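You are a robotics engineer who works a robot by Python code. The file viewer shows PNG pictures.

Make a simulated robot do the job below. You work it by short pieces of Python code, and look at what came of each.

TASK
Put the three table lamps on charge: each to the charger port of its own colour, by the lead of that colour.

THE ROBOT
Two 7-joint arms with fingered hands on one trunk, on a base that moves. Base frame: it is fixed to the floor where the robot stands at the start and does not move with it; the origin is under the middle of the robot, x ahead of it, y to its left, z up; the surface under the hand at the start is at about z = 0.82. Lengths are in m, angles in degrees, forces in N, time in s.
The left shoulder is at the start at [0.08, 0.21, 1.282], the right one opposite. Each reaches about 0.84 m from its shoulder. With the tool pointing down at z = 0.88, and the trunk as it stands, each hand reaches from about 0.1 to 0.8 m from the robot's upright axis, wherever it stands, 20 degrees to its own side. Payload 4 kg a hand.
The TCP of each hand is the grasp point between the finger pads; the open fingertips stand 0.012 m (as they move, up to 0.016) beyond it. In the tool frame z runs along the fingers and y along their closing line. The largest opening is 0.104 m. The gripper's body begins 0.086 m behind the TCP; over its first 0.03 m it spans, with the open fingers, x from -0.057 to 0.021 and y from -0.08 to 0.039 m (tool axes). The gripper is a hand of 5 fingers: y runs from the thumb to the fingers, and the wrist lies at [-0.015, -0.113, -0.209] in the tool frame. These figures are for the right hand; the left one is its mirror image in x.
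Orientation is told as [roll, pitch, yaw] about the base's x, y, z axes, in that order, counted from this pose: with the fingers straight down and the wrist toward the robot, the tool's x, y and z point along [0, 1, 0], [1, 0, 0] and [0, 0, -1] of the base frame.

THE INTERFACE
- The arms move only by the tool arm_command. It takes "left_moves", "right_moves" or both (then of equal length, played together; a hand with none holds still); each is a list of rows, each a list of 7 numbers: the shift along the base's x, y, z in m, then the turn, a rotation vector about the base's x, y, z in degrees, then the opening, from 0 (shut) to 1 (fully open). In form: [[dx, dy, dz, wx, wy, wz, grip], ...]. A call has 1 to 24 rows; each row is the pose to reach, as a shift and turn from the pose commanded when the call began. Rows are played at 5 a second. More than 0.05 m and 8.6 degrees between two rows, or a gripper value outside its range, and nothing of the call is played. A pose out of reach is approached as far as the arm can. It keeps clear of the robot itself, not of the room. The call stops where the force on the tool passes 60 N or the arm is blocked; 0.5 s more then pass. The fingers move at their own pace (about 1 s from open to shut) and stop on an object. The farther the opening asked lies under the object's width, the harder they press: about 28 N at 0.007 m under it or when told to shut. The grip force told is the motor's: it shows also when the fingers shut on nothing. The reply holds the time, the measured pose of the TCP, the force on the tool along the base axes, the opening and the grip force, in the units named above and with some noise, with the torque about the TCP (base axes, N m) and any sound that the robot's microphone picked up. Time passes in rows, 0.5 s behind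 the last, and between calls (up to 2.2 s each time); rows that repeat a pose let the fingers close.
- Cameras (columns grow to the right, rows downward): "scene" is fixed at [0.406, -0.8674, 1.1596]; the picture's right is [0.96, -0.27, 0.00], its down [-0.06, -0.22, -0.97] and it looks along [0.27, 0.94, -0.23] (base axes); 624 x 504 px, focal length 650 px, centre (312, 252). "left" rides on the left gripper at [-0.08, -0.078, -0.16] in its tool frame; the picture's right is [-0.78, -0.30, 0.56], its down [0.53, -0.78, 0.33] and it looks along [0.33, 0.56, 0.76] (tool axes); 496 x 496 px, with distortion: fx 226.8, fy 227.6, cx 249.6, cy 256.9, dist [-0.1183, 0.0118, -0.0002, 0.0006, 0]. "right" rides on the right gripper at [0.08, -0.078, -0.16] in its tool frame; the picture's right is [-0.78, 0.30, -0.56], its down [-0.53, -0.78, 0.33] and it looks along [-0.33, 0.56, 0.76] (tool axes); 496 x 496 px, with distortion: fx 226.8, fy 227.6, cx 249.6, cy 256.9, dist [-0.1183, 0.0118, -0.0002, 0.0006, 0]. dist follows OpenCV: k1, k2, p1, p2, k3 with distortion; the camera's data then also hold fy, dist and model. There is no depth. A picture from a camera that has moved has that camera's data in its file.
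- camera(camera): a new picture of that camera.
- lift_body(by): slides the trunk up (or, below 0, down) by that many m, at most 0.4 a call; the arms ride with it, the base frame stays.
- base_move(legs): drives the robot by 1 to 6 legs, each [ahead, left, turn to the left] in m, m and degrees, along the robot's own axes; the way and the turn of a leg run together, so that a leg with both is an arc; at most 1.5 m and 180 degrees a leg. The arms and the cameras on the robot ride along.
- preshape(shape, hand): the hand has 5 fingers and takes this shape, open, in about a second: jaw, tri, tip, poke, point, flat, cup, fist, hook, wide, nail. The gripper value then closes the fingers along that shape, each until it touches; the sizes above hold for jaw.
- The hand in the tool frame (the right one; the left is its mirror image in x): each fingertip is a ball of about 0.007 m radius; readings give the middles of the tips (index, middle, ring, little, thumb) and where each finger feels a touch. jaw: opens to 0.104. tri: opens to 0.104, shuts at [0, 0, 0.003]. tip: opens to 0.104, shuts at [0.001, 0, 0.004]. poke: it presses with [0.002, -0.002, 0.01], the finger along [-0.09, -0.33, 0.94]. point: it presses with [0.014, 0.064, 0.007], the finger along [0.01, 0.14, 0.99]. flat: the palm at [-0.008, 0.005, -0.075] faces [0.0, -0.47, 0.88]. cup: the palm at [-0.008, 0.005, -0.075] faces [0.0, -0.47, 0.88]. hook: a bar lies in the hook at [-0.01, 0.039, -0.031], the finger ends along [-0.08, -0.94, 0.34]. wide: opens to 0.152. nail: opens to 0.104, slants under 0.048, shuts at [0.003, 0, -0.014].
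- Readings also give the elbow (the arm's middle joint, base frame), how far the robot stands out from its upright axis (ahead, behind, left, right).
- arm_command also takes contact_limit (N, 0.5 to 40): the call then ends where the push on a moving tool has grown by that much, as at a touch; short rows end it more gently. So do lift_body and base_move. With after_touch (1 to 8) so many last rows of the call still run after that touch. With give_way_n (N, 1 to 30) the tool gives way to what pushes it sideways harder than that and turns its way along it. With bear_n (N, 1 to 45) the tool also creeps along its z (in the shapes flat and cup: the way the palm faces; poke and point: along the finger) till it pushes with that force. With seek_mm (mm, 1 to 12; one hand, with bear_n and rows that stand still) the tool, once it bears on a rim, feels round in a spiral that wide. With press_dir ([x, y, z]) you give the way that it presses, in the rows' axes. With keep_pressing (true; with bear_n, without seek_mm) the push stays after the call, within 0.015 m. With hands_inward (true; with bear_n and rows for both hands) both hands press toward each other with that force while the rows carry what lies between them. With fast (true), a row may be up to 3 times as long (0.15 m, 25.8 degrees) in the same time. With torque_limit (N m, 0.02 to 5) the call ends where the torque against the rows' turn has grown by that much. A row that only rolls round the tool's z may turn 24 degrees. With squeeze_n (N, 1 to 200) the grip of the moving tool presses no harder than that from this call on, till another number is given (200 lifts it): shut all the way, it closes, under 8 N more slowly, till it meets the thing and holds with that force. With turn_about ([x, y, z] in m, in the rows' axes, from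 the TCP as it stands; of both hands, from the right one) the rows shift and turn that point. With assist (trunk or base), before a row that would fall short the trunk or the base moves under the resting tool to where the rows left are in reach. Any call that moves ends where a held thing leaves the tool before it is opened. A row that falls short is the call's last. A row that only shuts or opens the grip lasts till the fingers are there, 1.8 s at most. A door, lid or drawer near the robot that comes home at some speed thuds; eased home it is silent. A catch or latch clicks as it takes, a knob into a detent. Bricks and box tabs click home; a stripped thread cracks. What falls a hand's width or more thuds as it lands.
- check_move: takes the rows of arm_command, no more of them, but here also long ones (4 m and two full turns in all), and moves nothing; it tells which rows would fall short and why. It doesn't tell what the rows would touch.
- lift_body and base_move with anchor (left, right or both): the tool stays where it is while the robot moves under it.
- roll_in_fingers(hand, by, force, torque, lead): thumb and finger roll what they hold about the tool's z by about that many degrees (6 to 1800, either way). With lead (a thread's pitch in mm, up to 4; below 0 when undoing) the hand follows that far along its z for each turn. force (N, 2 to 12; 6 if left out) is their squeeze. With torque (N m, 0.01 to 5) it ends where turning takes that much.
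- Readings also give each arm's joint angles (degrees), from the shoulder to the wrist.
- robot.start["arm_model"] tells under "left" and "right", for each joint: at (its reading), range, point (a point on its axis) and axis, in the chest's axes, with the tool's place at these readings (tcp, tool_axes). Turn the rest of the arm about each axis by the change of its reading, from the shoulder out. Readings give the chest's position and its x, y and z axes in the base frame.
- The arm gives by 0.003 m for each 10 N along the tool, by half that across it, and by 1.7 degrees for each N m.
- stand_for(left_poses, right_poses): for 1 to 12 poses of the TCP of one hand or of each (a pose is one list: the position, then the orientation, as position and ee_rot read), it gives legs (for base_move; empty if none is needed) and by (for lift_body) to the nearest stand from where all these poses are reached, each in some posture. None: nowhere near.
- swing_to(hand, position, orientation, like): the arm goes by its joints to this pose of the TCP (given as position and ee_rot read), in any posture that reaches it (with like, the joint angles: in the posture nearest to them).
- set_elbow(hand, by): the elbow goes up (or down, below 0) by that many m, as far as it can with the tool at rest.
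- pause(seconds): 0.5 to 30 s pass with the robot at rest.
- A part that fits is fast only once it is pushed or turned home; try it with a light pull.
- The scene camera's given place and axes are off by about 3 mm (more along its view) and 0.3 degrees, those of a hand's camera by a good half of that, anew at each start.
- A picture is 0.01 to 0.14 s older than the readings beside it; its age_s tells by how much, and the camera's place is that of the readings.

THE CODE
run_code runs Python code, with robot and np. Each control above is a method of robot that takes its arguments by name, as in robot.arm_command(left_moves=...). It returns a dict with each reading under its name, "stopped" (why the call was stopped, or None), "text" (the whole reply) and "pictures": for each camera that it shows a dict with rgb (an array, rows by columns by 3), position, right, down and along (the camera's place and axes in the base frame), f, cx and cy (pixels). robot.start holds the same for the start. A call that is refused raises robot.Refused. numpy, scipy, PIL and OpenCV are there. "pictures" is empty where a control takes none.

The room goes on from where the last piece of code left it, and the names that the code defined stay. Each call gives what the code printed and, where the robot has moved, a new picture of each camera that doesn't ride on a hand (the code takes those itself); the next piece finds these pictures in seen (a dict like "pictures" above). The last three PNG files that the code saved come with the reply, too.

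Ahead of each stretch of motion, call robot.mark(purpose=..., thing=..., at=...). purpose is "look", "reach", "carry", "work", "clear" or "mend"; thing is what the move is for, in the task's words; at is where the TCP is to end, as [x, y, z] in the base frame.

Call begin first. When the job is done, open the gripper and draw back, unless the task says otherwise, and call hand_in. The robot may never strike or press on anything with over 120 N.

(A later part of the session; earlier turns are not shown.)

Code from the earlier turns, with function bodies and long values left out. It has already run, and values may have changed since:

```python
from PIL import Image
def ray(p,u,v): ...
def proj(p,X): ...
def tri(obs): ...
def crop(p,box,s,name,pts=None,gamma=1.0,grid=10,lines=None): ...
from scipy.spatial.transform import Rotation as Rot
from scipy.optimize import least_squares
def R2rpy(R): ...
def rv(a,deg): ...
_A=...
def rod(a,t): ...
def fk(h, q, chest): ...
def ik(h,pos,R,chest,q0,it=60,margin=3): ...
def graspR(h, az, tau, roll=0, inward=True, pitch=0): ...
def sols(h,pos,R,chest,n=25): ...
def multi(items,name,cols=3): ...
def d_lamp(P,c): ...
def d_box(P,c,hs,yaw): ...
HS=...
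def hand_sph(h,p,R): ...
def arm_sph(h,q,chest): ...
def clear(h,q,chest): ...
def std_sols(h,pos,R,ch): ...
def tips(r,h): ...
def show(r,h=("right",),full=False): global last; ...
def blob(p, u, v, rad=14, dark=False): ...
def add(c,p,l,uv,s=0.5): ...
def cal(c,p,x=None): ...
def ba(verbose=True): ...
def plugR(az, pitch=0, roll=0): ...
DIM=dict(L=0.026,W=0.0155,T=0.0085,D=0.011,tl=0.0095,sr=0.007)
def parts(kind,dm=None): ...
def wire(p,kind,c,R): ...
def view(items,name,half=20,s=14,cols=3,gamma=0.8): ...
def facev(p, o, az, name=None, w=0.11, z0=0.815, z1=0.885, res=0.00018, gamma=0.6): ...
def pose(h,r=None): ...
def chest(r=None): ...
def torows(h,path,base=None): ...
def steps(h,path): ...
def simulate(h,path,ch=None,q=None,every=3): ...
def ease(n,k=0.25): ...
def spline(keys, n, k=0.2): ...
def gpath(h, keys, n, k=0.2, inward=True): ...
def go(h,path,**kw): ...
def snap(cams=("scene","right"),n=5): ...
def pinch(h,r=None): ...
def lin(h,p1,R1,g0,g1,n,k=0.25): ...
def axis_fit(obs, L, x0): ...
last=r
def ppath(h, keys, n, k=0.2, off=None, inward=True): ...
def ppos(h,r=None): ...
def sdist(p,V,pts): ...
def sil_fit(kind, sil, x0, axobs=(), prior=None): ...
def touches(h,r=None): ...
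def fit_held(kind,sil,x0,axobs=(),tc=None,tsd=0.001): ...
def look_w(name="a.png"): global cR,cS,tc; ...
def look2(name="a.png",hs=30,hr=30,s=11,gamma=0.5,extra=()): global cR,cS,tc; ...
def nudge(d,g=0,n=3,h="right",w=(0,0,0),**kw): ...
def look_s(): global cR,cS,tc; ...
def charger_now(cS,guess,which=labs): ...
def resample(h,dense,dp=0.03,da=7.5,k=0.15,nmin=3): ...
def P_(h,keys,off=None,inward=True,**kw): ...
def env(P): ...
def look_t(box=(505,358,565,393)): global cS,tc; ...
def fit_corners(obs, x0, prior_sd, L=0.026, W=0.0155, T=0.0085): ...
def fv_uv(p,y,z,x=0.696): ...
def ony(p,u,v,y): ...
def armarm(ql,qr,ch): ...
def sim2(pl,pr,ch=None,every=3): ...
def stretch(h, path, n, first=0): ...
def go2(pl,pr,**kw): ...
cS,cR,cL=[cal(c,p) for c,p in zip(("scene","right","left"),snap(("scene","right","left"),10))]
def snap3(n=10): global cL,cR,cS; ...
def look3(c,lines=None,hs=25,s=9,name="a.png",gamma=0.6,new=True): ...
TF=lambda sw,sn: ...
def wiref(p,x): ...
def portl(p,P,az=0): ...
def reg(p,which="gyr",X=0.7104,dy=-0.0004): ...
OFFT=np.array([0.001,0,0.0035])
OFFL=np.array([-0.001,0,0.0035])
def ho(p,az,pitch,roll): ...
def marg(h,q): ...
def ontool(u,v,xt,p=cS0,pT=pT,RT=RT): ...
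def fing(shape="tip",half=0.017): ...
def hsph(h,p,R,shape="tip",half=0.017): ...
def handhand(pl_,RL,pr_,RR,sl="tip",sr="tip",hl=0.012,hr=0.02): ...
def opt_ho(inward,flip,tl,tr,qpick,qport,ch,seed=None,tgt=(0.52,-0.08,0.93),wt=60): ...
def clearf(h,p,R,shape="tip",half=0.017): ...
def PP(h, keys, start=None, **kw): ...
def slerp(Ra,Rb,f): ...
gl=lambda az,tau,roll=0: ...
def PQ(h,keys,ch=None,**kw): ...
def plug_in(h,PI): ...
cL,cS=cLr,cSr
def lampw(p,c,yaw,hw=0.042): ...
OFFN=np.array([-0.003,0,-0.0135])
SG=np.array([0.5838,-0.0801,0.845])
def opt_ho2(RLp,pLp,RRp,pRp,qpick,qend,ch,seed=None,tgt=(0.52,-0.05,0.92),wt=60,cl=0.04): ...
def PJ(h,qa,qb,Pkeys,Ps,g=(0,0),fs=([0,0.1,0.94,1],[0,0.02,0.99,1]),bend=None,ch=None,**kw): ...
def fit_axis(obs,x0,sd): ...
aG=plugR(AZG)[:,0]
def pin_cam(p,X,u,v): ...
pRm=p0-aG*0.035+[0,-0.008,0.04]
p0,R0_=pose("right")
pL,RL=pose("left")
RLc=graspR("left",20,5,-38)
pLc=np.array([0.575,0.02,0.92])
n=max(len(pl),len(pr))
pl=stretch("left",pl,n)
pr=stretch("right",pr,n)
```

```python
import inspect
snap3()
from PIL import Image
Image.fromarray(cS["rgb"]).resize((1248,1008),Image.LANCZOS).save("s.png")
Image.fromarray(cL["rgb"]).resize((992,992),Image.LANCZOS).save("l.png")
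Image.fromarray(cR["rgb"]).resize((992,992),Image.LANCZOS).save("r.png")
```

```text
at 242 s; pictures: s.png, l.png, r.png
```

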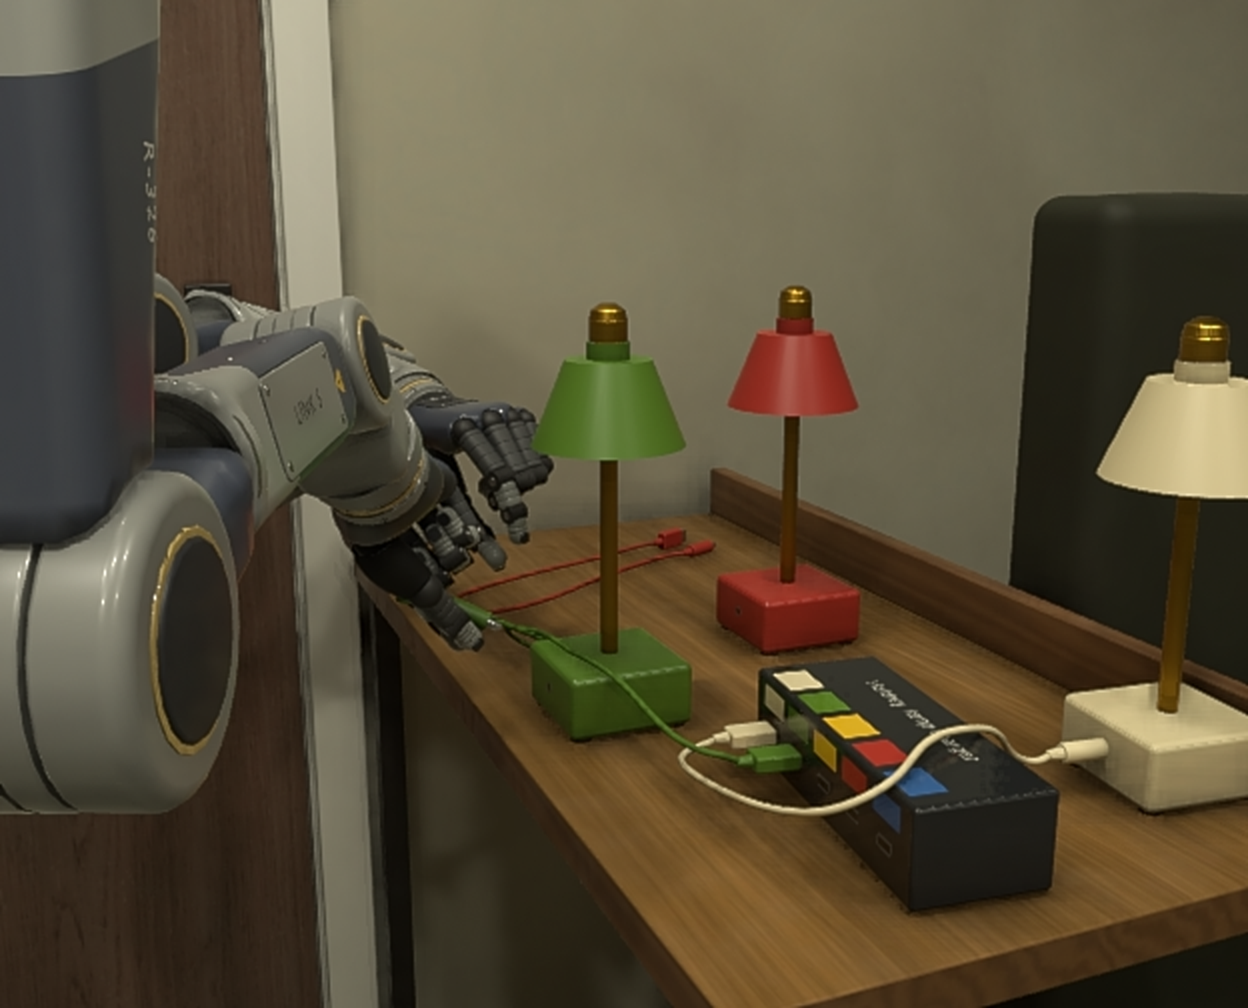

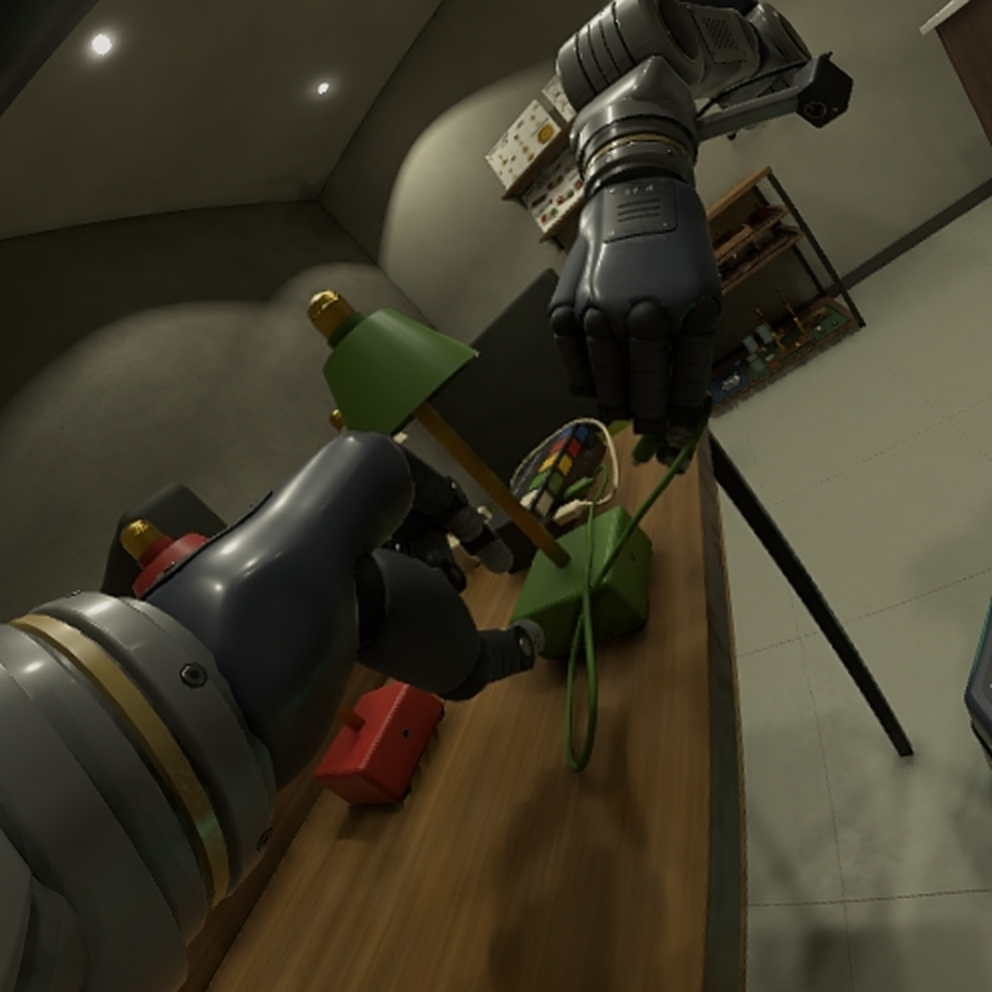

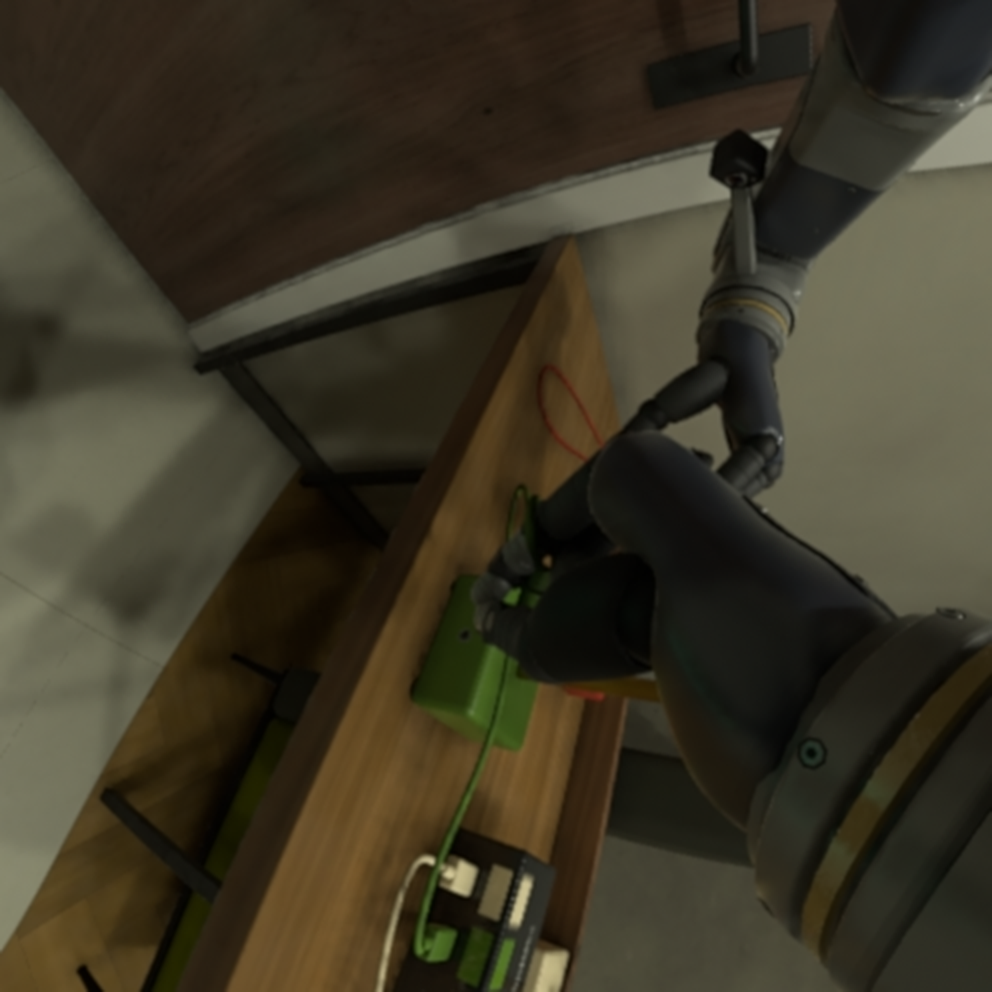

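```python
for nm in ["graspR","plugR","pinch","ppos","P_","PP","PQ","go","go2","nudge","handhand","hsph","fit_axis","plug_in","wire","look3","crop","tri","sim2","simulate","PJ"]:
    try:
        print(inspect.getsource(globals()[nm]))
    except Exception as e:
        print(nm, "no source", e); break
crop(cS,(205,275,295,345),12,"s.png",gamma=0.6)
crop(cL,(290,185,380,275),11,"l.png",gamma=0.6)
crop(cR,(215,235,305,335),10,"r.png",gamma=0.6)
print(OFFT,OFFL,OFFN)
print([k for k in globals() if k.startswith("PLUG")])
```

```text
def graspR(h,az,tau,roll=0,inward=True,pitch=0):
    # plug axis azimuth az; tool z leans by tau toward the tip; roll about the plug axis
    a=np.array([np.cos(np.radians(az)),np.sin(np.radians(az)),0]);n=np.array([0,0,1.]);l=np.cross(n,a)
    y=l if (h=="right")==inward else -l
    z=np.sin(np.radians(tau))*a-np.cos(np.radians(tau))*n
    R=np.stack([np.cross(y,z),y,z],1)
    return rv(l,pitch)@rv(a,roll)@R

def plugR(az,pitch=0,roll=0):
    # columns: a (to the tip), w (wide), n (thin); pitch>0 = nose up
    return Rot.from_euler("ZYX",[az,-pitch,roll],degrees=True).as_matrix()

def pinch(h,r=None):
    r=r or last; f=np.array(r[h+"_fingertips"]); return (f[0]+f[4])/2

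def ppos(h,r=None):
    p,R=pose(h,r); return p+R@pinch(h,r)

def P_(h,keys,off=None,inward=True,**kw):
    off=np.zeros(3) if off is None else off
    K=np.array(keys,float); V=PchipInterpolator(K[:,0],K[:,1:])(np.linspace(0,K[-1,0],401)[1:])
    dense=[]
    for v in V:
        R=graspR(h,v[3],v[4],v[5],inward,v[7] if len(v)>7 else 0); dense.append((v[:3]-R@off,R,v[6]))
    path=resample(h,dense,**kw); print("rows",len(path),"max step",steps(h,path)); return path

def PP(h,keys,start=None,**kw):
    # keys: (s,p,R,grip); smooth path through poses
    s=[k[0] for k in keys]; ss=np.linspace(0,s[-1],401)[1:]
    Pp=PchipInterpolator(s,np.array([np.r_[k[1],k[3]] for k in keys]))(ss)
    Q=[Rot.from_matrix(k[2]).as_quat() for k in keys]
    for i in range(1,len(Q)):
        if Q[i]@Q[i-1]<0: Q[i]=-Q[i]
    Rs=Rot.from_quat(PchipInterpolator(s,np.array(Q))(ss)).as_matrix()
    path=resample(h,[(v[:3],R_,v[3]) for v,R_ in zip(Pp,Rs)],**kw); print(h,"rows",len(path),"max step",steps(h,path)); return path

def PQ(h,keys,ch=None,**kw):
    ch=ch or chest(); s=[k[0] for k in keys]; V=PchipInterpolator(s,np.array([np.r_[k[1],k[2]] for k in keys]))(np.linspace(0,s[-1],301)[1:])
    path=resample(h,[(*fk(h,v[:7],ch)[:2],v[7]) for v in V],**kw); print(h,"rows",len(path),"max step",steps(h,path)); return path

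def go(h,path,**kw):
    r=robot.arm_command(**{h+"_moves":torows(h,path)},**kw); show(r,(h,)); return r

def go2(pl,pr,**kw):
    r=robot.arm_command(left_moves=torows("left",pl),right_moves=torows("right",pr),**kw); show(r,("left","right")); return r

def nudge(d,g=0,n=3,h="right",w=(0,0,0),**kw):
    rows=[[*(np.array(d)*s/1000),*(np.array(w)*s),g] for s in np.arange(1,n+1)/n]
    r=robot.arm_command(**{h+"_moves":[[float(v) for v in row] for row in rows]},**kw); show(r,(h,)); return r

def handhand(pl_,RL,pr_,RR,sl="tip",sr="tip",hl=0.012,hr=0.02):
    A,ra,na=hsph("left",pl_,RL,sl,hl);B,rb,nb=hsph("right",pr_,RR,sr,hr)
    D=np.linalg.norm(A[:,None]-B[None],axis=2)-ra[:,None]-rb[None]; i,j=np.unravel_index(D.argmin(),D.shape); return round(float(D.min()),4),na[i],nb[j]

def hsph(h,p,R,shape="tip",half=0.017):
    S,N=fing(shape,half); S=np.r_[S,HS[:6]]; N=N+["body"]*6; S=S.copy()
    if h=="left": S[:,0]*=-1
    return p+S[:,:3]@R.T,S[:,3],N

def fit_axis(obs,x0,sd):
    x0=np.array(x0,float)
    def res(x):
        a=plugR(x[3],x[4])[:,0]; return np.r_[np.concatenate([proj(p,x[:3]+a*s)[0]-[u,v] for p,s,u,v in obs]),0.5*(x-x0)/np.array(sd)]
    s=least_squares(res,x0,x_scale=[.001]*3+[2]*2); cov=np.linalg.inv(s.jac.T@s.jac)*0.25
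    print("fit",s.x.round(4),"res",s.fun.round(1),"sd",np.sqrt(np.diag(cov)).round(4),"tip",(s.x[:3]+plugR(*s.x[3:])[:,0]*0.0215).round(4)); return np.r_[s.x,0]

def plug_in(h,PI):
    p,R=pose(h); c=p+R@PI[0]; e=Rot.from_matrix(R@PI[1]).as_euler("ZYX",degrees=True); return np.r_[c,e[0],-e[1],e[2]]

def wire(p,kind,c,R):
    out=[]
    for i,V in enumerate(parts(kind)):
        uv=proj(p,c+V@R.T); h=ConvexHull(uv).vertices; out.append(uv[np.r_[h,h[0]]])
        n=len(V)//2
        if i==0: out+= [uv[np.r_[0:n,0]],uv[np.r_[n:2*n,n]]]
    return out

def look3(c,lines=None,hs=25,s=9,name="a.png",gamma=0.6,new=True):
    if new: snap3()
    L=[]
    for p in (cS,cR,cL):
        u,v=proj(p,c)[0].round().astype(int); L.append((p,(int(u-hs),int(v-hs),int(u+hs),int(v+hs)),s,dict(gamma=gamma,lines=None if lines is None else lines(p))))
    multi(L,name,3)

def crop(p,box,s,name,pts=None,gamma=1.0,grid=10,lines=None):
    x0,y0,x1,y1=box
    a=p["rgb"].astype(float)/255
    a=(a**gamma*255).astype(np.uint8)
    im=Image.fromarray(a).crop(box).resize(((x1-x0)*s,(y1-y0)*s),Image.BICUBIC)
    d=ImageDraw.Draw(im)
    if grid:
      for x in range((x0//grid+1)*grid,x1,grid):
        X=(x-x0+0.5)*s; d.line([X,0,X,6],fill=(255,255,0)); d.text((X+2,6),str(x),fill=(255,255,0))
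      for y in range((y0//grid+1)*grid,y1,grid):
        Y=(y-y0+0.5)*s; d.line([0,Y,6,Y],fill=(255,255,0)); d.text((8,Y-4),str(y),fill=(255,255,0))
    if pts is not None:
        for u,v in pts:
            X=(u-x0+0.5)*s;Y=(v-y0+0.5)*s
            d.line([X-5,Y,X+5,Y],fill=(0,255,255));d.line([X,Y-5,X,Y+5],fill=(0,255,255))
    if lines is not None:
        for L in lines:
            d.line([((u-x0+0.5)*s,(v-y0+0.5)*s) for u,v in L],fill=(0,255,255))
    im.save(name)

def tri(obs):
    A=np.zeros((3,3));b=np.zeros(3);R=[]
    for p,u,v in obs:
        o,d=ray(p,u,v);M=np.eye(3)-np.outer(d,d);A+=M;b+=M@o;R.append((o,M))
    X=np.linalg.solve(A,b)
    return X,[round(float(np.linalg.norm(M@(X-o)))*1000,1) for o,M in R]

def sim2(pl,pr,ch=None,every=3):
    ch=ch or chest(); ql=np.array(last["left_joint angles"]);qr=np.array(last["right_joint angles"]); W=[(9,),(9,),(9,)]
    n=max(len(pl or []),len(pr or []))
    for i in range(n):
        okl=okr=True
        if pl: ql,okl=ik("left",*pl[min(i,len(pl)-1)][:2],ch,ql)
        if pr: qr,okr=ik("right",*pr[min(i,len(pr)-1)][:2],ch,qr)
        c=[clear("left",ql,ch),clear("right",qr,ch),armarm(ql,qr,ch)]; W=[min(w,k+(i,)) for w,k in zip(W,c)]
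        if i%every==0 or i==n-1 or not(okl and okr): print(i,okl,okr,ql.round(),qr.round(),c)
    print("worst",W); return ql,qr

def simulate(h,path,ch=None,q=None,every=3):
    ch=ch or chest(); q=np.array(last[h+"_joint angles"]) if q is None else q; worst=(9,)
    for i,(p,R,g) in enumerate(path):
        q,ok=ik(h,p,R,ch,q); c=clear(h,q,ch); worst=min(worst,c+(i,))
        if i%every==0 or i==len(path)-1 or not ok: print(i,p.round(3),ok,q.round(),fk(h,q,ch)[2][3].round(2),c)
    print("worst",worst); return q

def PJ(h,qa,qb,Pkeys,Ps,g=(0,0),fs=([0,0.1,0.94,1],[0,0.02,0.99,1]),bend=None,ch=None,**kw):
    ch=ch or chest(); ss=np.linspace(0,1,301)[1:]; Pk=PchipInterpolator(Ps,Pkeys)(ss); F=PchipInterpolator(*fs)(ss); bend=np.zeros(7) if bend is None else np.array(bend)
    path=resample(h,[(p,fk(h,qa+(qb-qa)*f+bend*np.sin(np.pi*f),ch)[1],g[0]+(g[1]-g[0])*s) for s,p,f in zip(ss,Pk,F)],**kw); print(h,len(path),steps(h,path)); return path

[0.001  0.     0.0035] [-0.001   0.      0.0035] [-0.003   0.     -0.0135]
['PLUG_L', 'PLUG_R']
at 242 s; pictures: s.png, l.png, r.png
```

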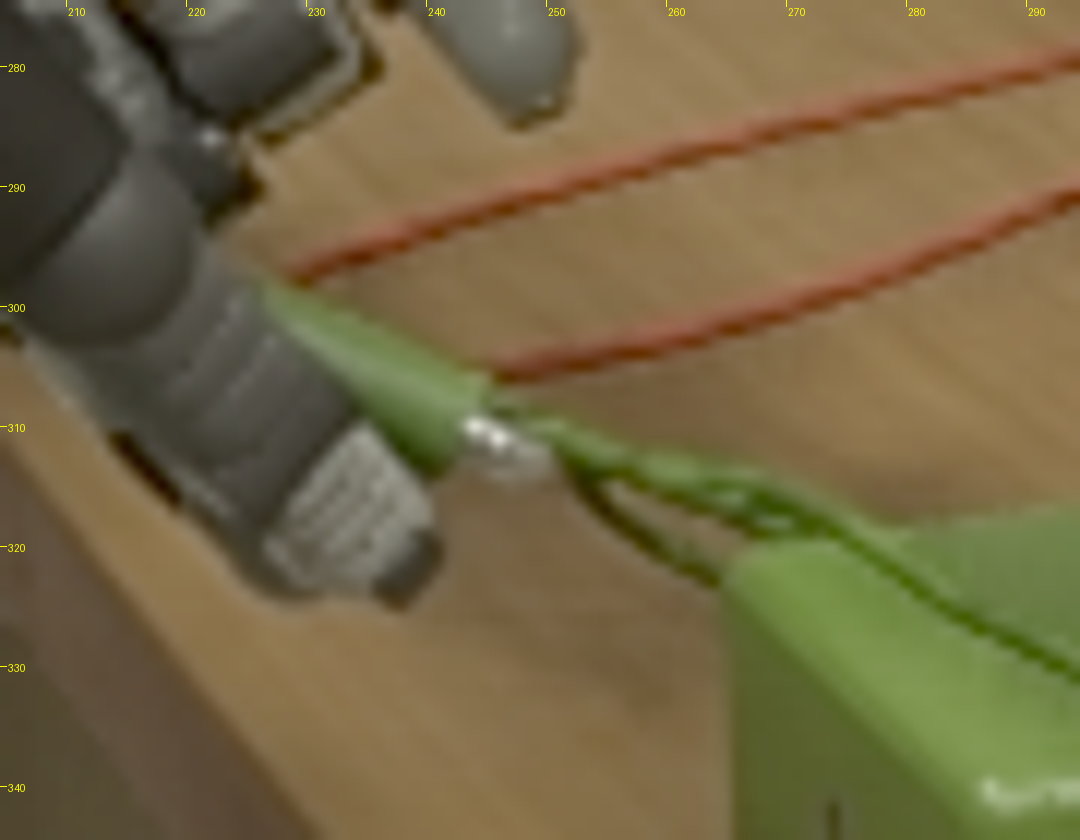

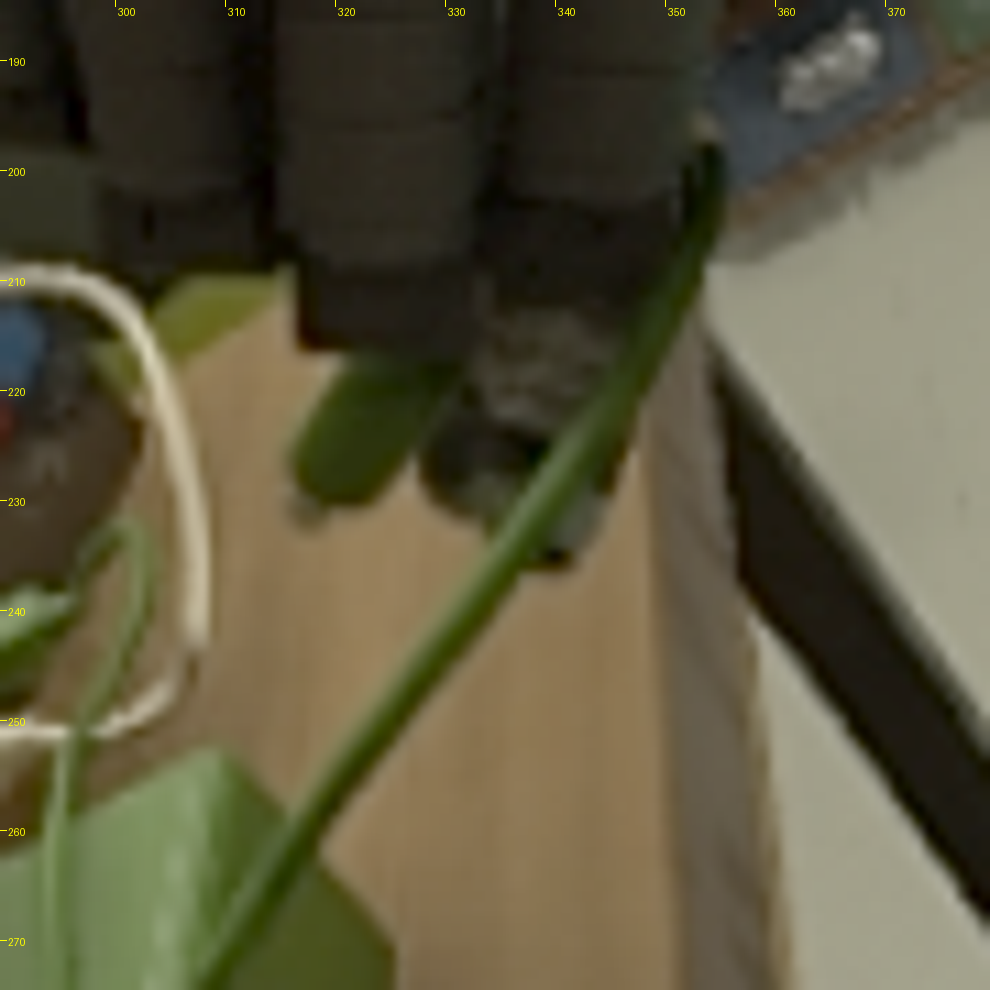

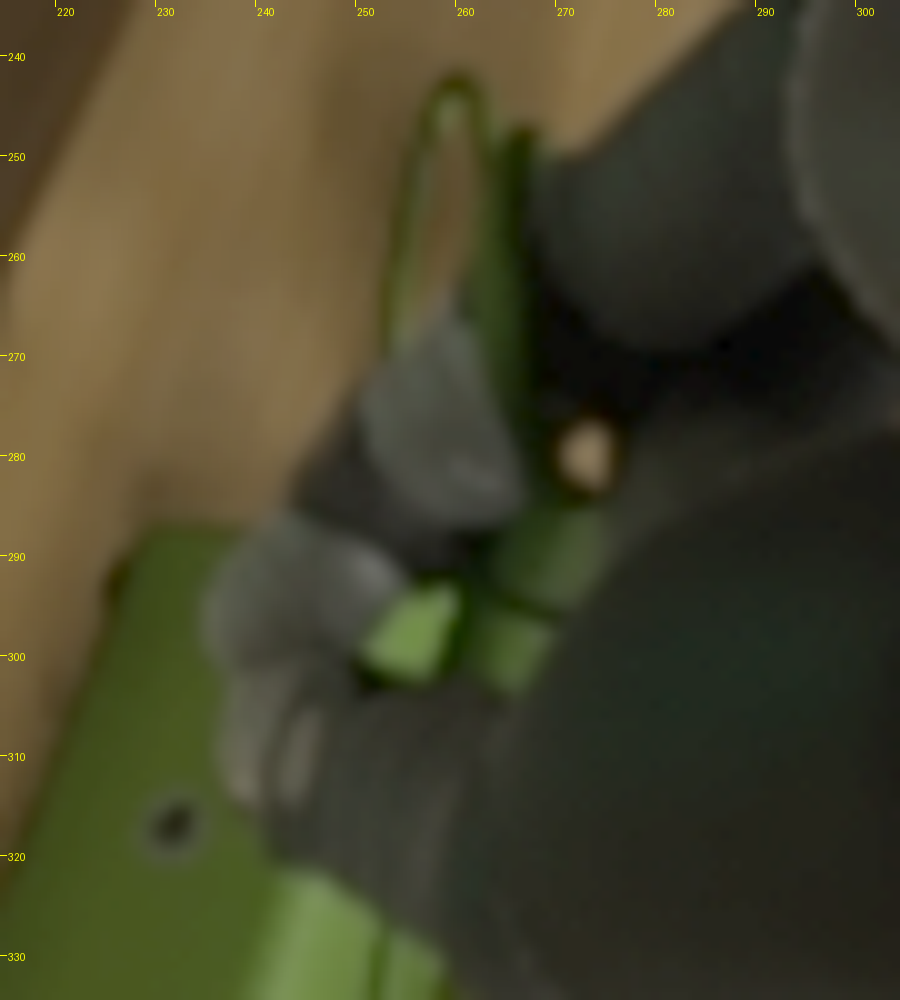

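```python
print(tri([(cS,249.5,313),(cL,317.5,231)]), tri([(cS,242.5,309.7),(cL,320.3,226.3)]))
print(tips(last,"right"))
print(HS)
```

```text
(array([ 0.548 , -0.1005,  0.8949]), [0.8, 0.8]) (array([ 0.5399, -0.0975,  0.8993]), [0.5, 0.5])
[[ 0.5249 -0.0944  0.888 ]
 [ 0.4992 -0.1029  0.9453]
 [ 0.5101 -0.1038  0.9602]
 [ 0.5186 -0.1057  0.9716]
 [ 0.5293 -0.1019  0.8913]]
[[-0.015 -0.045 -0.125  0.045]
 [-0.015 -0.075 -0.16   0.047]
 [ 0.08  -0.078 -0.16   0.028]
 [ 0.04  -0.078 -0.16   0.03 ]
 [-0.035 -0.005 -0.09   0.024]
 [ 0.    -0.005 -0.09   0.024]
 [-0.04   0.02  -0.06   0.018]
 [ 0.005  0.025 -0.06   0.018]
 [ 0.    -0.04  -0.075  0.02 ]]
at 242 s; pictures: none, as the robot has not moved
```

```python
print(DIM); print(last["right_fingertips"]); print(last["left_fingertips"]); print(last.get("right_touch"))
xp=fit_axis([(cS,0.0215,249.5,313),(cL,0.0215,317.5,231),(cS,0.013,242.0,309.7),(cL,0.013,320.5,226.0),(cS,-0.002,229.3,303),(cL,0.001,325.5,217.5)],[0.529,-0.0935,0.905,-20,-27],[.003]*3+[10,10])
def fl(p,h,half):
    S,r,N=hsph(h,*pose(h),"tip",half); out=[]
    for nm in ("index","thumb","mid"):
        out.append(proj(p,S[[i for i,n in enumerate(N) if n.startswith(nm)]]))
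    return out
look3(xp[:3],lines=lambda p: wire(p,"round",xp[:3],plugR(*xp[3:]))+fl(p,"right",0.0045),hs=30,s=10,new=False)
```

```text
{'L': 0.027, 'W': 0.0155, 'T': 0.0085, 'D': 0.0113, 'tl': 0.008, 'sr': 0.007}
[[0.0013, 0.0036, 0.0034], [-0.0075, -0.0021, -0.059], [-0.0246, -0.0041, -0.0657], [-0.0377, -0.0069, -0.0709], [-0.0035, -0.0043, 0.0026]]
[[0.0001, 0.0192, 0.0043], [0.0099, -0.0045, -0.0467], [0.0253, -0.0067, -0.0559], [0.0367, -0.0079, -0.0624], [-0.0001, -0.0214, 0.0032]]
[[-0.0032, 0.0151, -0.0226], None, None, None, None]
fit [  0.5278  -0.0954   0.906  -10.2037 -28.8728] res [-2.  -0.4 -0.2 -0.4 -0.5 -0.  -0.2 -0.4  1.4  1.5 -0.9  0.7 -0.2 -0.3
  0.2  0.5 -0.1] sd [0.0003 0.0008 0.0004 3.365  1.5777] tip [ 0.5463 -0.0988  0.8957]
at 242 s; pictures: a.png
```

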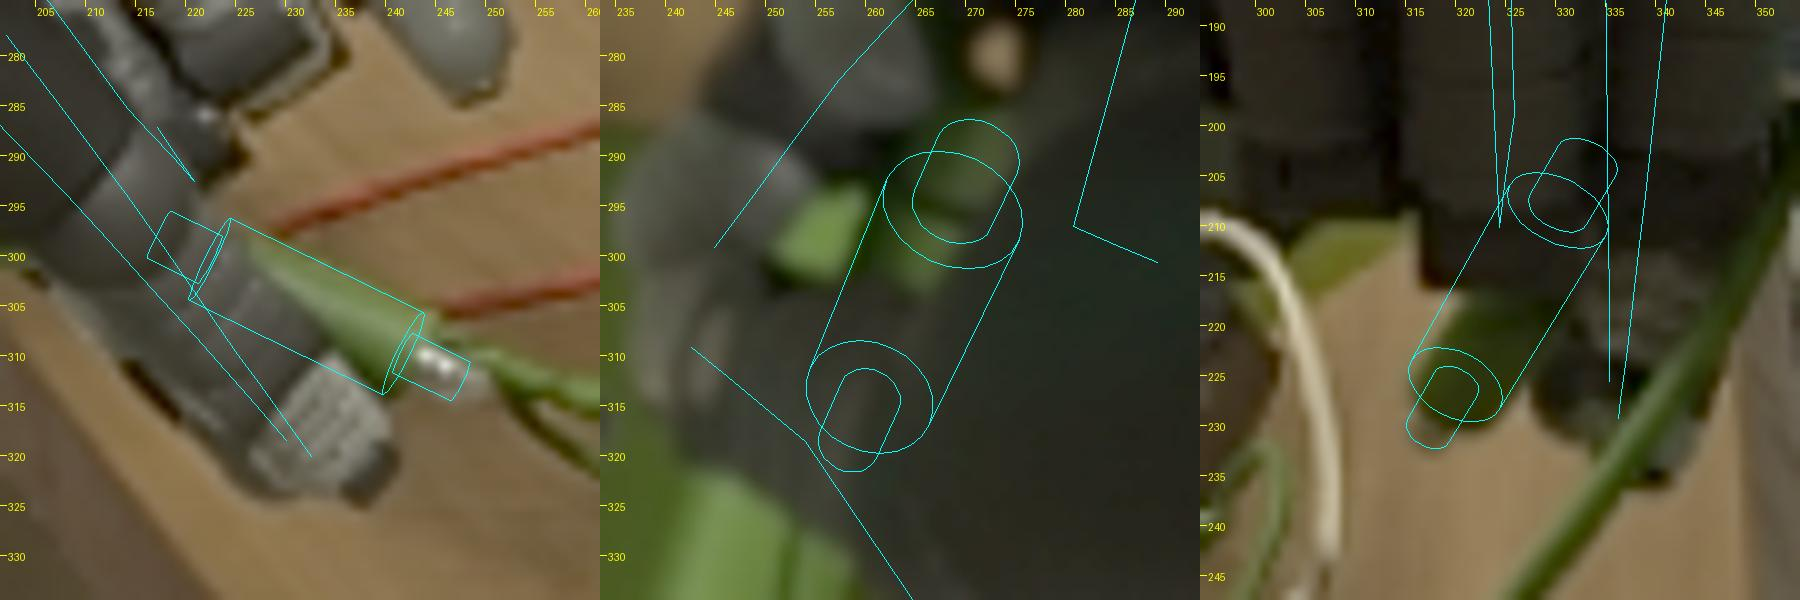

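```python
def fing2(shape,half,tipI=None,tipT=None,n=6):
    d=half-0.017
    I=np.array([(0.001,half,0.0035,0.0072),(0.002,0.027+d*0.8,-0.010,0.0080),(0.004,0.034+d*0.5,-0.032,0.009),(0.009,0.026,-0.076,0.011)])
    T=np.array([(0,-half,0.0034,0.0075),(0,-0.026-d*0.8,-0.019,0.009),(0,-0.047-d*0.5,-0.053,0.013),(0,-0.04,-0.09,0.018)])
    if tipI is not None: dI=np.array(tipI)-I[0,:3]; I[0,:3]+=dI; I[1,:3]+=0.8*dI
    if tipT is not None: dT=np.array(tipT)-T[0,:3]; T[0,:3]+=dT; T[1,:3]+=0.8*dT
    O=[[(-0.009,0.035,-0.082,.011),(-0.009,0.036,-0.033,.010),(-0.009,0.004,-0.032,.0085),(-0.009,-0.004,-0.048,.0075)],
       [(-0.027,0.034,-0.082,.011),(-0.027,0.030,-0.036,.010),(-0.026,0.001,-0.04,.0085),(-0.025,-0.0075,-0.056,.0075)],
       [(-0.044,0.026,-0.084,.011),(-0.042,0.02,-0.045,.009),(-0.04,0,-0.048,.008),(-0.037,-0.006,-0.063,.007)]]
    S=[];N=[]
    for nm,F in zip(("index","thumb","mid","ring","lit"),[I,T]+O):
        F=np.array(F)
        for k in range(3):
            for s in np.arange(n)/n: S.append(F[k]+(F[k+1]-F[k])*s);N.append(nm+str(k))
    return np.r_[np.array(S),HS[:6]],N+["body"]*6
pR,RR=pose("right"); SR,NR=fing2("tip",0.0045,last["right_fingertips"][0],last["right_fingertips"][4]); CR=pR+SR[:,:3]@RR.T
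def hh(pl,RL,half):
    S,N=fing2("tip",half); S=S.copy(); S[:,0]*=-1; C=pl+S[:,:3]@RL.T
    D=np.linalg.norm(C[:,None]-CR[None],axis=2)-S[:,3][:,None]-SR[:,3][None]; out=[]
    for grp in ("index0","thumb0",None):
        I=[i for i,n in enumerate(N) if (n==grp if grp else n not in("index0","thumb0"))]
        i,j=np.unravel_index(D[I].argmin(),D[I].shape); out.append((round(D[I][i,j]*1000,1),N[I[i]],NR[j]))
    return out
ch=chest(); ql0=np.array(last["left_joint angles"]); ax=plugR(*xp[3:])[:,0]
for a in (0.009,0.011):
  for tau in (-5,-15,-25):
    for roll in (-30,-15,0,15):
        RL=graspR("left",xp[3],tau,roll,True,-xp[4]); pl=xp[:3]+ax*a-RL@OFFL
        q,ok=ik("left",pl,RL,ch,ql0)
        print(a,tau,roll,RL[:,2].round(2),hh(pl,RL,0.0127),ok,q.round(),clear("left",q,ch),armarm(q,np.array(last["right_joint angles"]),ch))
```

```text
0.009 -5 -30 [-0.57 -0.4  -0.71] [(np.float64(-0.8), 'index0', 'thumb0'), (np.float64(0.1), 'thumb0', 'index0'), (np.float64(12.2), 'index2', 'lit2')] True [  11.   49.  -52.   16.   95. -112. -100.] (-0.014, 'lamp_g', 'hand') (0.016, 'hand', 'hand')
0.009 -5 -15 [-0.58 -0.16 -0.8 ] [(np.float64(-3.4), 'index0', 'thumb0'), (np.float64(2.8), 'thumb0', 'index0'), (np.float64(8.2), 'index1', 'thumb1')] True [  11.   45.  -42.   32.   74. -112.  -90.] (-0.03, 'lamp_g', 'hand') (0.022, 'hand', 'hand')
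0.009 -5 0 [-0.55  0.1  -0.83] [(np.float64(-5.7), 'index0', 'thumb0'), (np.float64(5.4), 'thumb0', 'index0'), (np.float64(4.4), 'index1', 'thumb1')] True [   9.   43.  -45.   42.   65. -112.  -83.] (-0.047, 'lamp_g', 'hand') (0.028, 'hand', 'hand')
0.009 -5 15 [-0.49  0.35 -0.8 ] [(np.float64(-8.3), 'index0', 'thumb0'), (np.float64(7.8), 'thumb0', 'index0'), (np.float64(1.4), 'index1', 'thumb0')] True [   5.   44.  -50.   48.   57. -112.  -77.] (-0.047, 'lamp_g', 'hand') (0.028, 'hand', 'hand')
0.009 -15 -30 [-0.71 -0.36 -0.61] [(np.float64(-0.8), 'index0', 'thumb0'), (np.float64(-0.1), 'thumb0', 'index0'), (np.float64(13.4), 'index1', 'thumb0')] False [   4.   54. -119.    5.  161. -112. -102.] (-0.021, 'lamp_g', 'hand') (0.021, 'hand', 'hand')
0.009 -15 -15 [-0.71 -0.13 -0.69] [(np.float64(-3.4), 'index0', 'thumb0'), (np.float64(2.6), 'thumb0', 'index0'), (np.float64(9.5), 'index1', 'thumb0')] False [  -0.   56.  -85.    5.  119. -112.  -98.] (-0.019, 'lamp_g', 'wrist') (0.03, 'hand', 'hand')
0.009 -15 0 [-0.68  0.12 -0.72] [(np.float64(-5.7), 'index0', 'thumb0'), (np.float64(5.3), 'thumb0', 'index0'), (np.float64(5.9), 'index1', 'thumb0')] True [   1.   52.  -52.   22.   75. -112.  -85.] (-0.047, 'lamp_g', 'wrist') (0.038, 'hand', 'hand')
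0.009 -15 15 [-0.62  0.37 -0.69] [(np.float64(-8.3), 'index0', 'thumb0'), (np.float64(7.7), 'thumb0', 'index0'), (np.float64(3.1), 'index1', 'thumb0')] True [  -1.   50.  -54.   31.   65. -112.  -77.] (-0.047, 'lamp_g', 'wrist') (0.038, 'hand', 'hand')
0.009 -25 -30 [-0.82 -0.31 -0.48] [(np.float64(-0.8), 'index0', 'thumb0'), (np.float64(-0.2), 'thumb0', 'index0'), (np.float64(14.2), 'index1', 'thumb0')] False [   2.   53. -119.    5.  161. -112.  -96.] (-0.014, 'lamp_g', 'hand') (0.023, 'hand', 'hand')
0.009 -25 -15 [-0.82 -0.09 -0.56] [(np.float64(-3.4), 'index0', 'thumb0'), (np.float64(2.5), 'thumb0', 'index0'), (np.float64(10.5), 'index1', 'thumb0')] False [  -3.   57. -128.    5.  161. -112.  -94.] (-0.027, 'lamp_g', 'hand') (0.028, 'hand', 'hand')
0.009 -25 0 [-0.79  0.14 -0.59] [(np.float64(-5.7), 'index0', 'thumb0'), (np.float64(5.1), 'thumb0', 'index0'), (np.float64(7.2), 'index1', 'thumb0')] False [  -7.   59. -114.    5.  137. -112.  -89.] (-0.038, 'lamp_g', 'hand') (0.036, 'hand', 'hand')
0.009 -25 15 [-0.74  0.37 -0.56] [(np.float64(-8.3), 'index0', 'thumb0'), (np.float64(7.6), 'thumb0', 'index0'), (np.float64(4.5), 'index1', 'thumb0')] False [ -13.   58.  -57.    5.   72. -112.  -83.] (-0.047, 'lamp_g', 'fore') (0.045, 'hand', 'hand')
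0.011 -5 -30 [-0.57 -0.4  -0.71] [(np.float64(0.4), 'index0', 'thumb0'), (np.float64(1.2), 'thumb0', 'index0'), (np.float64(13.4), 'index1', 'thumb0')] True [  10.   49.  -51.   14.   95. -112. -101.] (-0.015, 'lamp_g', 'hand') (0.018, 'hand', 'hand')
0.011 -5 -15 [-0.58 -0.16 -0.8 ] [(np.float64(-2.0), 'index0', 'thumb0'), (np.float64(3.9), 'thumb0', 'index0'), (np.float64(9.5), 'index1', 'thumb0')] True [  10.   45.  -41.   31.   74. -112.  -91.] (-0.03, 'lamp_g', 'hand') (0.023, 'hand', 'hand')
0.011 -5 0 [-0.55  0.1  -0.83] [(np.float64(-4.5), 'index0', 'thumb0'), (np.float64(6.4), 'thumb0', 'index0'), (np.float64(5.8), 'index1', 'thumb0')] True [   8.   44.  -43.   41.   64. -112.  -84.] (-0.047, 'lamp_g', 'hand') (0.029, 'hand', 'hand')
0.011 -5 15 [-0.49  0.35 -0.8 ] [(np.float64(-6.7), 'index0', 'thumb0'), (np.float64(8.8), 'thumb0', 'index0'), (np.float64(2.9), 'index1', 'thumb0')] True [   5.   44.  -49.   47.   56. -112.  -78.] (-0.047, 'lamp_g', 'hand') (0.03, 'hand', 'hand')
0.011 -15 -30 [-0.71 -0.36 -0.61] [(np.float64(0.4), 'index0', 'thumb0'), (np.float64(1.1), 'thumb0', 'index0'), (np.float64(14.5), 'index1', 'thumb0')] False [   4.   54. -119.    5.  161. -112. -102.] (-0.021, 'lamp_g', 'hand') (0.021, 'hand', 'hand')
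0.011 -15 -15 [-0.71 -0.13 -0.69] [(np.float64(-2.0), 'index0', 'thumb0'), (np.float64(3.7), 'thumb0', 'index0'), (np.float64(10.8), 'index1', 'thumb0')] False [  -0.   56.  -82.    5.  115. -112.  -98.] (-0.019, 'lamp_g', 'wrist') (0.03, 'hand', 'hand')
0.011 -15 0 [-0.68  0.12 -0.72] [(np.float64(-4.5), 'index0', 'thumb0'), (np.float64(6.3), 'thumb0', 'index0'), (np.float64(7.4), 'index1', 'thumb0')] True [  -0.   52.  -50.   21.   73. -112.  -86.] (-0.046, 'lamp_g', 'wrist') (0.039, 'hand', 'hand')
0.011 -15 15 [-0.62  0.37 -0.69] [(np.float64(-6.7), 'index0', 'thumb0'), (np.float64(8.7), 'thumb0', 'index0'), (np.float64(4.7), 'index1', 'thumb0')] True [  -2.   50.  -53.   30.   64. -112.  -78.] (-0.047, 'lamp_g', 'wrist') (0.04, 'hand', 'hand')
0.011 -25 -30 [-0.82 -0.31 -0.48] [(np.float64(0.4), 'index0', 'thumb0'), (np.float64(0.9), 'thumb0', 'index0'), (np.float64(15.4), 'index1', 'thumb0')] False [   2.   53. -119.    5.  161. -112.  -96.] (-0.014, 'lamp_g', 'hand') (0.023, 'hand', 'hand')
0.011 -25 -15 [-0.82 -0.09 -0.56] [(np.float64(-2.0), 'index0', 'thumb0'), (np.float64(3.6), 'thumb0', 'index0'), (np.float64(11.9), 'index1', 'thumb0')] False [  -3.   57. -128.    5.  161. -112.  -94.] (-0.027, 'lamp_g', 'hand') (0.028, 'hand', 'hand')
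0.011 -25 0 [-0.79  0.14 -0.59] [(np.float64(-4.5), 'index0', 'thumb0'), (np.float64(6.1), 'thumb0', 'index0'), (np.float64(8.7), 'index1', 'thumb0')] False [  -7.   59. -109.    5.  133. -112.  -89.] (-0.038, 'lamp_g', 'hand') (0.036, 'hand', 'hand')
0.011 -25 15 [-0.74  0.37 -0.56] [(np.float64(-6.7), 'index0', 'thumb0'), (np.float64(8.5), 'thumb0', 'index0'), (np.float64(6.0), 'index1', 'thumb0')] False [ -14.   58.  -55.    5.   69. -112.  -83.] (-0.048, 'lamp_g', 'fore') (0.045, 'hand', 'hand')
at 242 s; pictures: none, as the robot has not moved
```

```python
Rp0=plugR(xp[3],xp[4]); c0=xp[:3]
RRp0=Rp0.T@RR; pRp0=Rp0.T@(pR-c0)       # right hand in plug frame as it is now
def hh2(pl,RL,hl,pr,RR_,hr):
    S,N=fing2("tip",hl); S=S.copy(); S[:,0]*=-1; C=pl+S[:,:3]@RL.T
    S2,N2=fing2("tip",hr); C2=pr+S2[:,:3]@RR_.T
    D=np.linalg.norm(C[:,None]-C2[None],axis=2)-S[:,3][:,None]-S2[:,3][None]; out=[]
    for grp in (("index0","thumb0"),None):
        I=[i for i,n in enumerate(N) if (n in grp if grp else n not in("index0","thumb0"))]
        i,j=np.unravel_index(D[I].argmin(),D[I].shape); out.append((round(float(D[I][i,j])*1000,1),N[I[i]],N2[j]))
    return out
for tl in (-10,-20,-30):
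    RL=graspR("left",0,tl,-30); pl=np.array([0.0105,0,0])-RL@OFFL
    for tr in (33,42):
        for rr in (0,15):
            R2=graspR("right",0,tr,rr); pr=np.array([-0.0065,0,0])-R2@OFFT
            print(tl,tr,rr,hh2(pl,RL,0.0127,pr,R2,0.0127),hh2(pl,RL,0.0127,pr,R2,0.018))
print(Rot.from_matrix(RRp0).as_matrix().round(2),pRp0.round(4))
```

```text
-10 33 0 [(2.6, 'index0', 'thumb0'), (-3.9, 'index2', 'lit1')] [(3.9, 'index0', 'thumb0'), (-3.9, 'index2', 'lit1')]
-10 33 15 [(3.9, 'index0', 'thumb0'), (-6.7, 'index2', 'lit1')] [(5.1, 'thumb0', 'index0'), (-6.7, 'index2', 'lit1')]
-10 42 0 [(2.6, 'index0', 'thumb0'), (5.8, 'index2', 'lit1')] [(3.9, 'index0', 'thumb0'), (5.8, 'index2', 'lit1')]
-10 42 15 [(4.0, 'index0', 'thumb0'), (3.4, 'index2', 'lit1')] [(5.1, 'thumb0', 'index0'), (3.4, 'index2', 'lit1')]
-20 33 0 [(2.6, 'index0', 'thumb0'), (6.1, 'index2', 'lit1')] [(3.9, 'index0', 'thumb0'), (6.1, 'index2', 'lit1')]
-20 33 15 [(3.9, 'index0', 'thumb0'), (3.3, 'index2', 'lit1')] [(5.6, 'index0', 'thumb0'), (3.3, 'index2', 'lit1')]
-20 42 0 [(2.6, 'index0', 'thumb0'), (14.1, 'index1', 'thumb0')] [(3.9, 'index0', 'thumb0'), (12.9, 'thumb1', 'index0')]
-20 42 15 [(4.0, 'index0', 'thumb0'), (13.4, 'index2', 'lit1')] [(5.7, 'index0', 'thumb0'), (12.4, 'thumb1', 'index0')]
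-30 33 0 [(2.6, 'index0', 'thumb0'), (14.4, 'index1', 'thumb0')] [(3.9, 'index0', 'thumb0'), (15.1, 'index1', 'thumb0')]
-30 33 15 [(3.9, 'index0', 'thumb0'), (12.9, 'index2', 'lit1')] [(5.6, 'index0', 'thumb0'), (12.9, 'index2', 'lit1')]
-30 42 0 [(2.6, 'index0', 'thumb0'), (15.3, 'index1', 'thumb0')] [(3.9, 'index0', 'thumb0'), (15.4, 'thumb1', 'index0')]
-30 42 15 [(4.0, 'index0', 'thumb0'), (17.4, 'thumb1', 'index0')] [(5.7, 'index0', 'thumb0'), (15.2, 'thumb1', 'index0')]
[[-0.44 -0.25  0.86]
 [-0.24  0.96  0.15]
 [-0.86 -0.14 -0.49]] [ 0.0045 -0.0032 -0.014 ]
at 242 s; pictures: none, as the robot has not moved
```

```python
qr0=np.array(last["right_joint angles"]); ql0=np.array(last["left_joint angles"])
RLp=graspR("left",0,-22,-28); pLp=np.array([0.0103,0,0])-RLp@OFFL
def opt_rec(cl=0.025,wt=150,tgt=None,wr=0.15,seed=None):
    tgt=c0 if tgt is None else np.array(tgt)
    def plug(qr):
        p,R,_,_=fk("right",qr,ch); Rp=R@RRp0.T; return p-Rp@pRp0,Rp
    def clear_(h,q):
        C,r,nm=arm_sph(h,q,ch); return min(float((d-r).min()) for d in env(C).values())
    def res(v):
        ql,qr=v[:7],v[7:]; c,Rp=plug(qr); p,R,_,_=fk("left",ql,ch)
        e=np.r_[(c+Rp@pLp-p)*3000,Rot.from_matrix(Rp@RLp@R.T).as_rotvec()*600]; pen=[]
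        for h,q in (("left",ql),("right",qr)):
            r=_A[h]["rng"]; pen+=list(0.5*np.maximum(0,10-np.minimum(q-r[:,0],r[:,1]-q))); pen.append(600*max(0,cl-clear_(h,q)))
        pen+=[300*max(0,0.88-c[2])]
        W=np.array([1,1,1,1,.8,.8,.6])*0.03
        w=Rot.from_matrix(Rp@Rp0.T).as_rotvec(degrees=True)
        return np.r_[e,pen,(ql-ql0)*W,(qr-qr0)*W,(c-tgt)*wt*np.array([1,0.5,1]),w*wr*np.array([1.5,0.5,0.5])]
    s=least_squares(res,np.r_[ql0,qr0] if seed is None else seed,x_scale=10,max_nfev=80); ql,qr=s.x[:7],s.x[7:]; c,Rp=plug(qr)
    print(round(s.cost),ql.round(),qr.round(),c.round(3),Rot.from_matrix(Rp).as_euler("ZYX",degrees=True).round(),round(np.abs(s.fun[:6]).max(),2),clear("left",ql,ch),clear("right",qr,ch),armarm(ql,qr,ch),"elbR",fk("right",qr,ch)[2][3].round(2))
    return ql,qr,c,Rp
print(Rot.from_matrix(Rp0).as_euler("ZYX",degrees=True))
sol=opt_rec(); sol2=opt_rec(wt=60); sol3=opt_rec(wt=100,wr=0.06)
print(_A["left"]["rng"])
```

```text
[-10.2037  28.8728   0.    ]
9 [  33.   31.  -34.   39.   86. -106.  -82.] [  -8.    2.  -33.   89.   32.  -49. -104.] [ 0.525 -0.079  0.906] [27. 18. -2.] 0.03 (0.025, 'lamp_g', 'hand') (0.057, 'lamp_g', 'hand') (0.032, 'hand', 'hand') elbR [ 0.35 -0.5   1.04]
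7 [  34.   39.  -53.   37.   93. -106.  -93.] [-15.  -2. -38.  86.  -2. -27. -69.] [ 0.518 -0.061  0.901] [14.  8.  1.] 0.02 (0.025, 'lamp_g', 'hand') (0.081, 'lamp_g', 'hand') (0.032, 'hand', 'hand') elbR [ 0.34 -0.51  1.04]
4 [  37.   21.  -28.   57.   77. -106. -106.] [-26.  -8. -25.  83. -22. -12. -75.] [ 0.525 -0.081  0.896] [ 22. -13.  -8.] 0.03 (0.025, 'lamp_g', 'hand') (0.087, 'table', 'hand') (0.032, 'hand', 'hand') elbR [ 0.31 -0.54  1.05]
[[-107.  107.]
 [ -66.  124.]
 [-147.  147.]
 [   2.  147.]
 [-164.  164.]
 [-115.  115.]
 [-172.  172.]]
at 242 s; pictures: none, as the robot has not moved
```

```python
def plane(p,a,b):
    o,d1=ray(p,*a);_,d2=ray(p,*b); n=np.cross(d1,d2); return o,n/np.linalg.norm(n)
o,n=plane(cS,(246,309),(268,318.3))
for uv in ((353.5,203),(346,221),(332,238),(318,258),(308,274),(300,290)):
    o2,d=ray(cL,*uv); X=o2+d*((o-o2)@n)/(d@n); print(uv,X.round(4),proj(cS,X)[0].round(1),proj(cR,X)[0].round(1),(RR.T@(X-pR)).round(4))
```

```text
(353.5, 203) [ 0.4812 -0.0473  0.9221] [190.  285.3] [284.5 222.4] [ 0.0152  0.0551 -0.046 ]
(346, 221) [ 0.4923 -0.0403  0.9144] [198.3 288.8] [280.7 228.4] [ 0.0094  0.0609 -0.0332]
(332, 238) [ 0.5131 -0.0447  0.9044] [214.8 295.8] [274.5 249.6] [-0.0022  0.0543 -0.0139]
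(318, 258) [ 0.5378 -0.0457  0.8915] [233.9 303.9] [268.2 268.2] [-0.0157  0.0506  0.0103]
(308, 274) [ 0.5581 -0.0439  0.8802] [248.8 310.2] [264.1 279.2] [-0.0267  0.0503  0.0308]
(300, 290) [ 0.5753 -0.0374  0.8695] [260.5 315.1] [261.3 283.8] [-0.0359  0.055   0.0494]
at 242 s; pictures: none, as the robot has not moved
```

```python
X1,e=tri([(cL,353.5,199),(cR,266.5,247)]); print(X1,e,(RR.T@(X1-pR)).round(4),proj(cS,X1))
X2,e=tri([(cL,298,294),(cS,272,319)]); print(X2,e,proj(cR,X2))
L=np.linspace(X1,X2,20)
multi([(cS,(190,270,290,350),6,dict(gamma=0.6,lines=[proj(cS,L)])),(cR,(220,225,320,325),6,dict(gamma=0.6,lines=[proj(cR,L)])),(cL,(275,185,375,315),5,dict(gamma=0.6,lines=[proj(cL,L)]))],"a.png",3)
```

```text
[ 0.4852 -0.0727  0.9147] [1.5, 1.5] [ 0.0181  0.0294 -0.0391] [[195.4639 296.1388]]
[ 0.5883 -0.0432  0.8627] [2.4, 2.4] [[257.8521 293.9108]]
at 242 s; pictures: a.png
```

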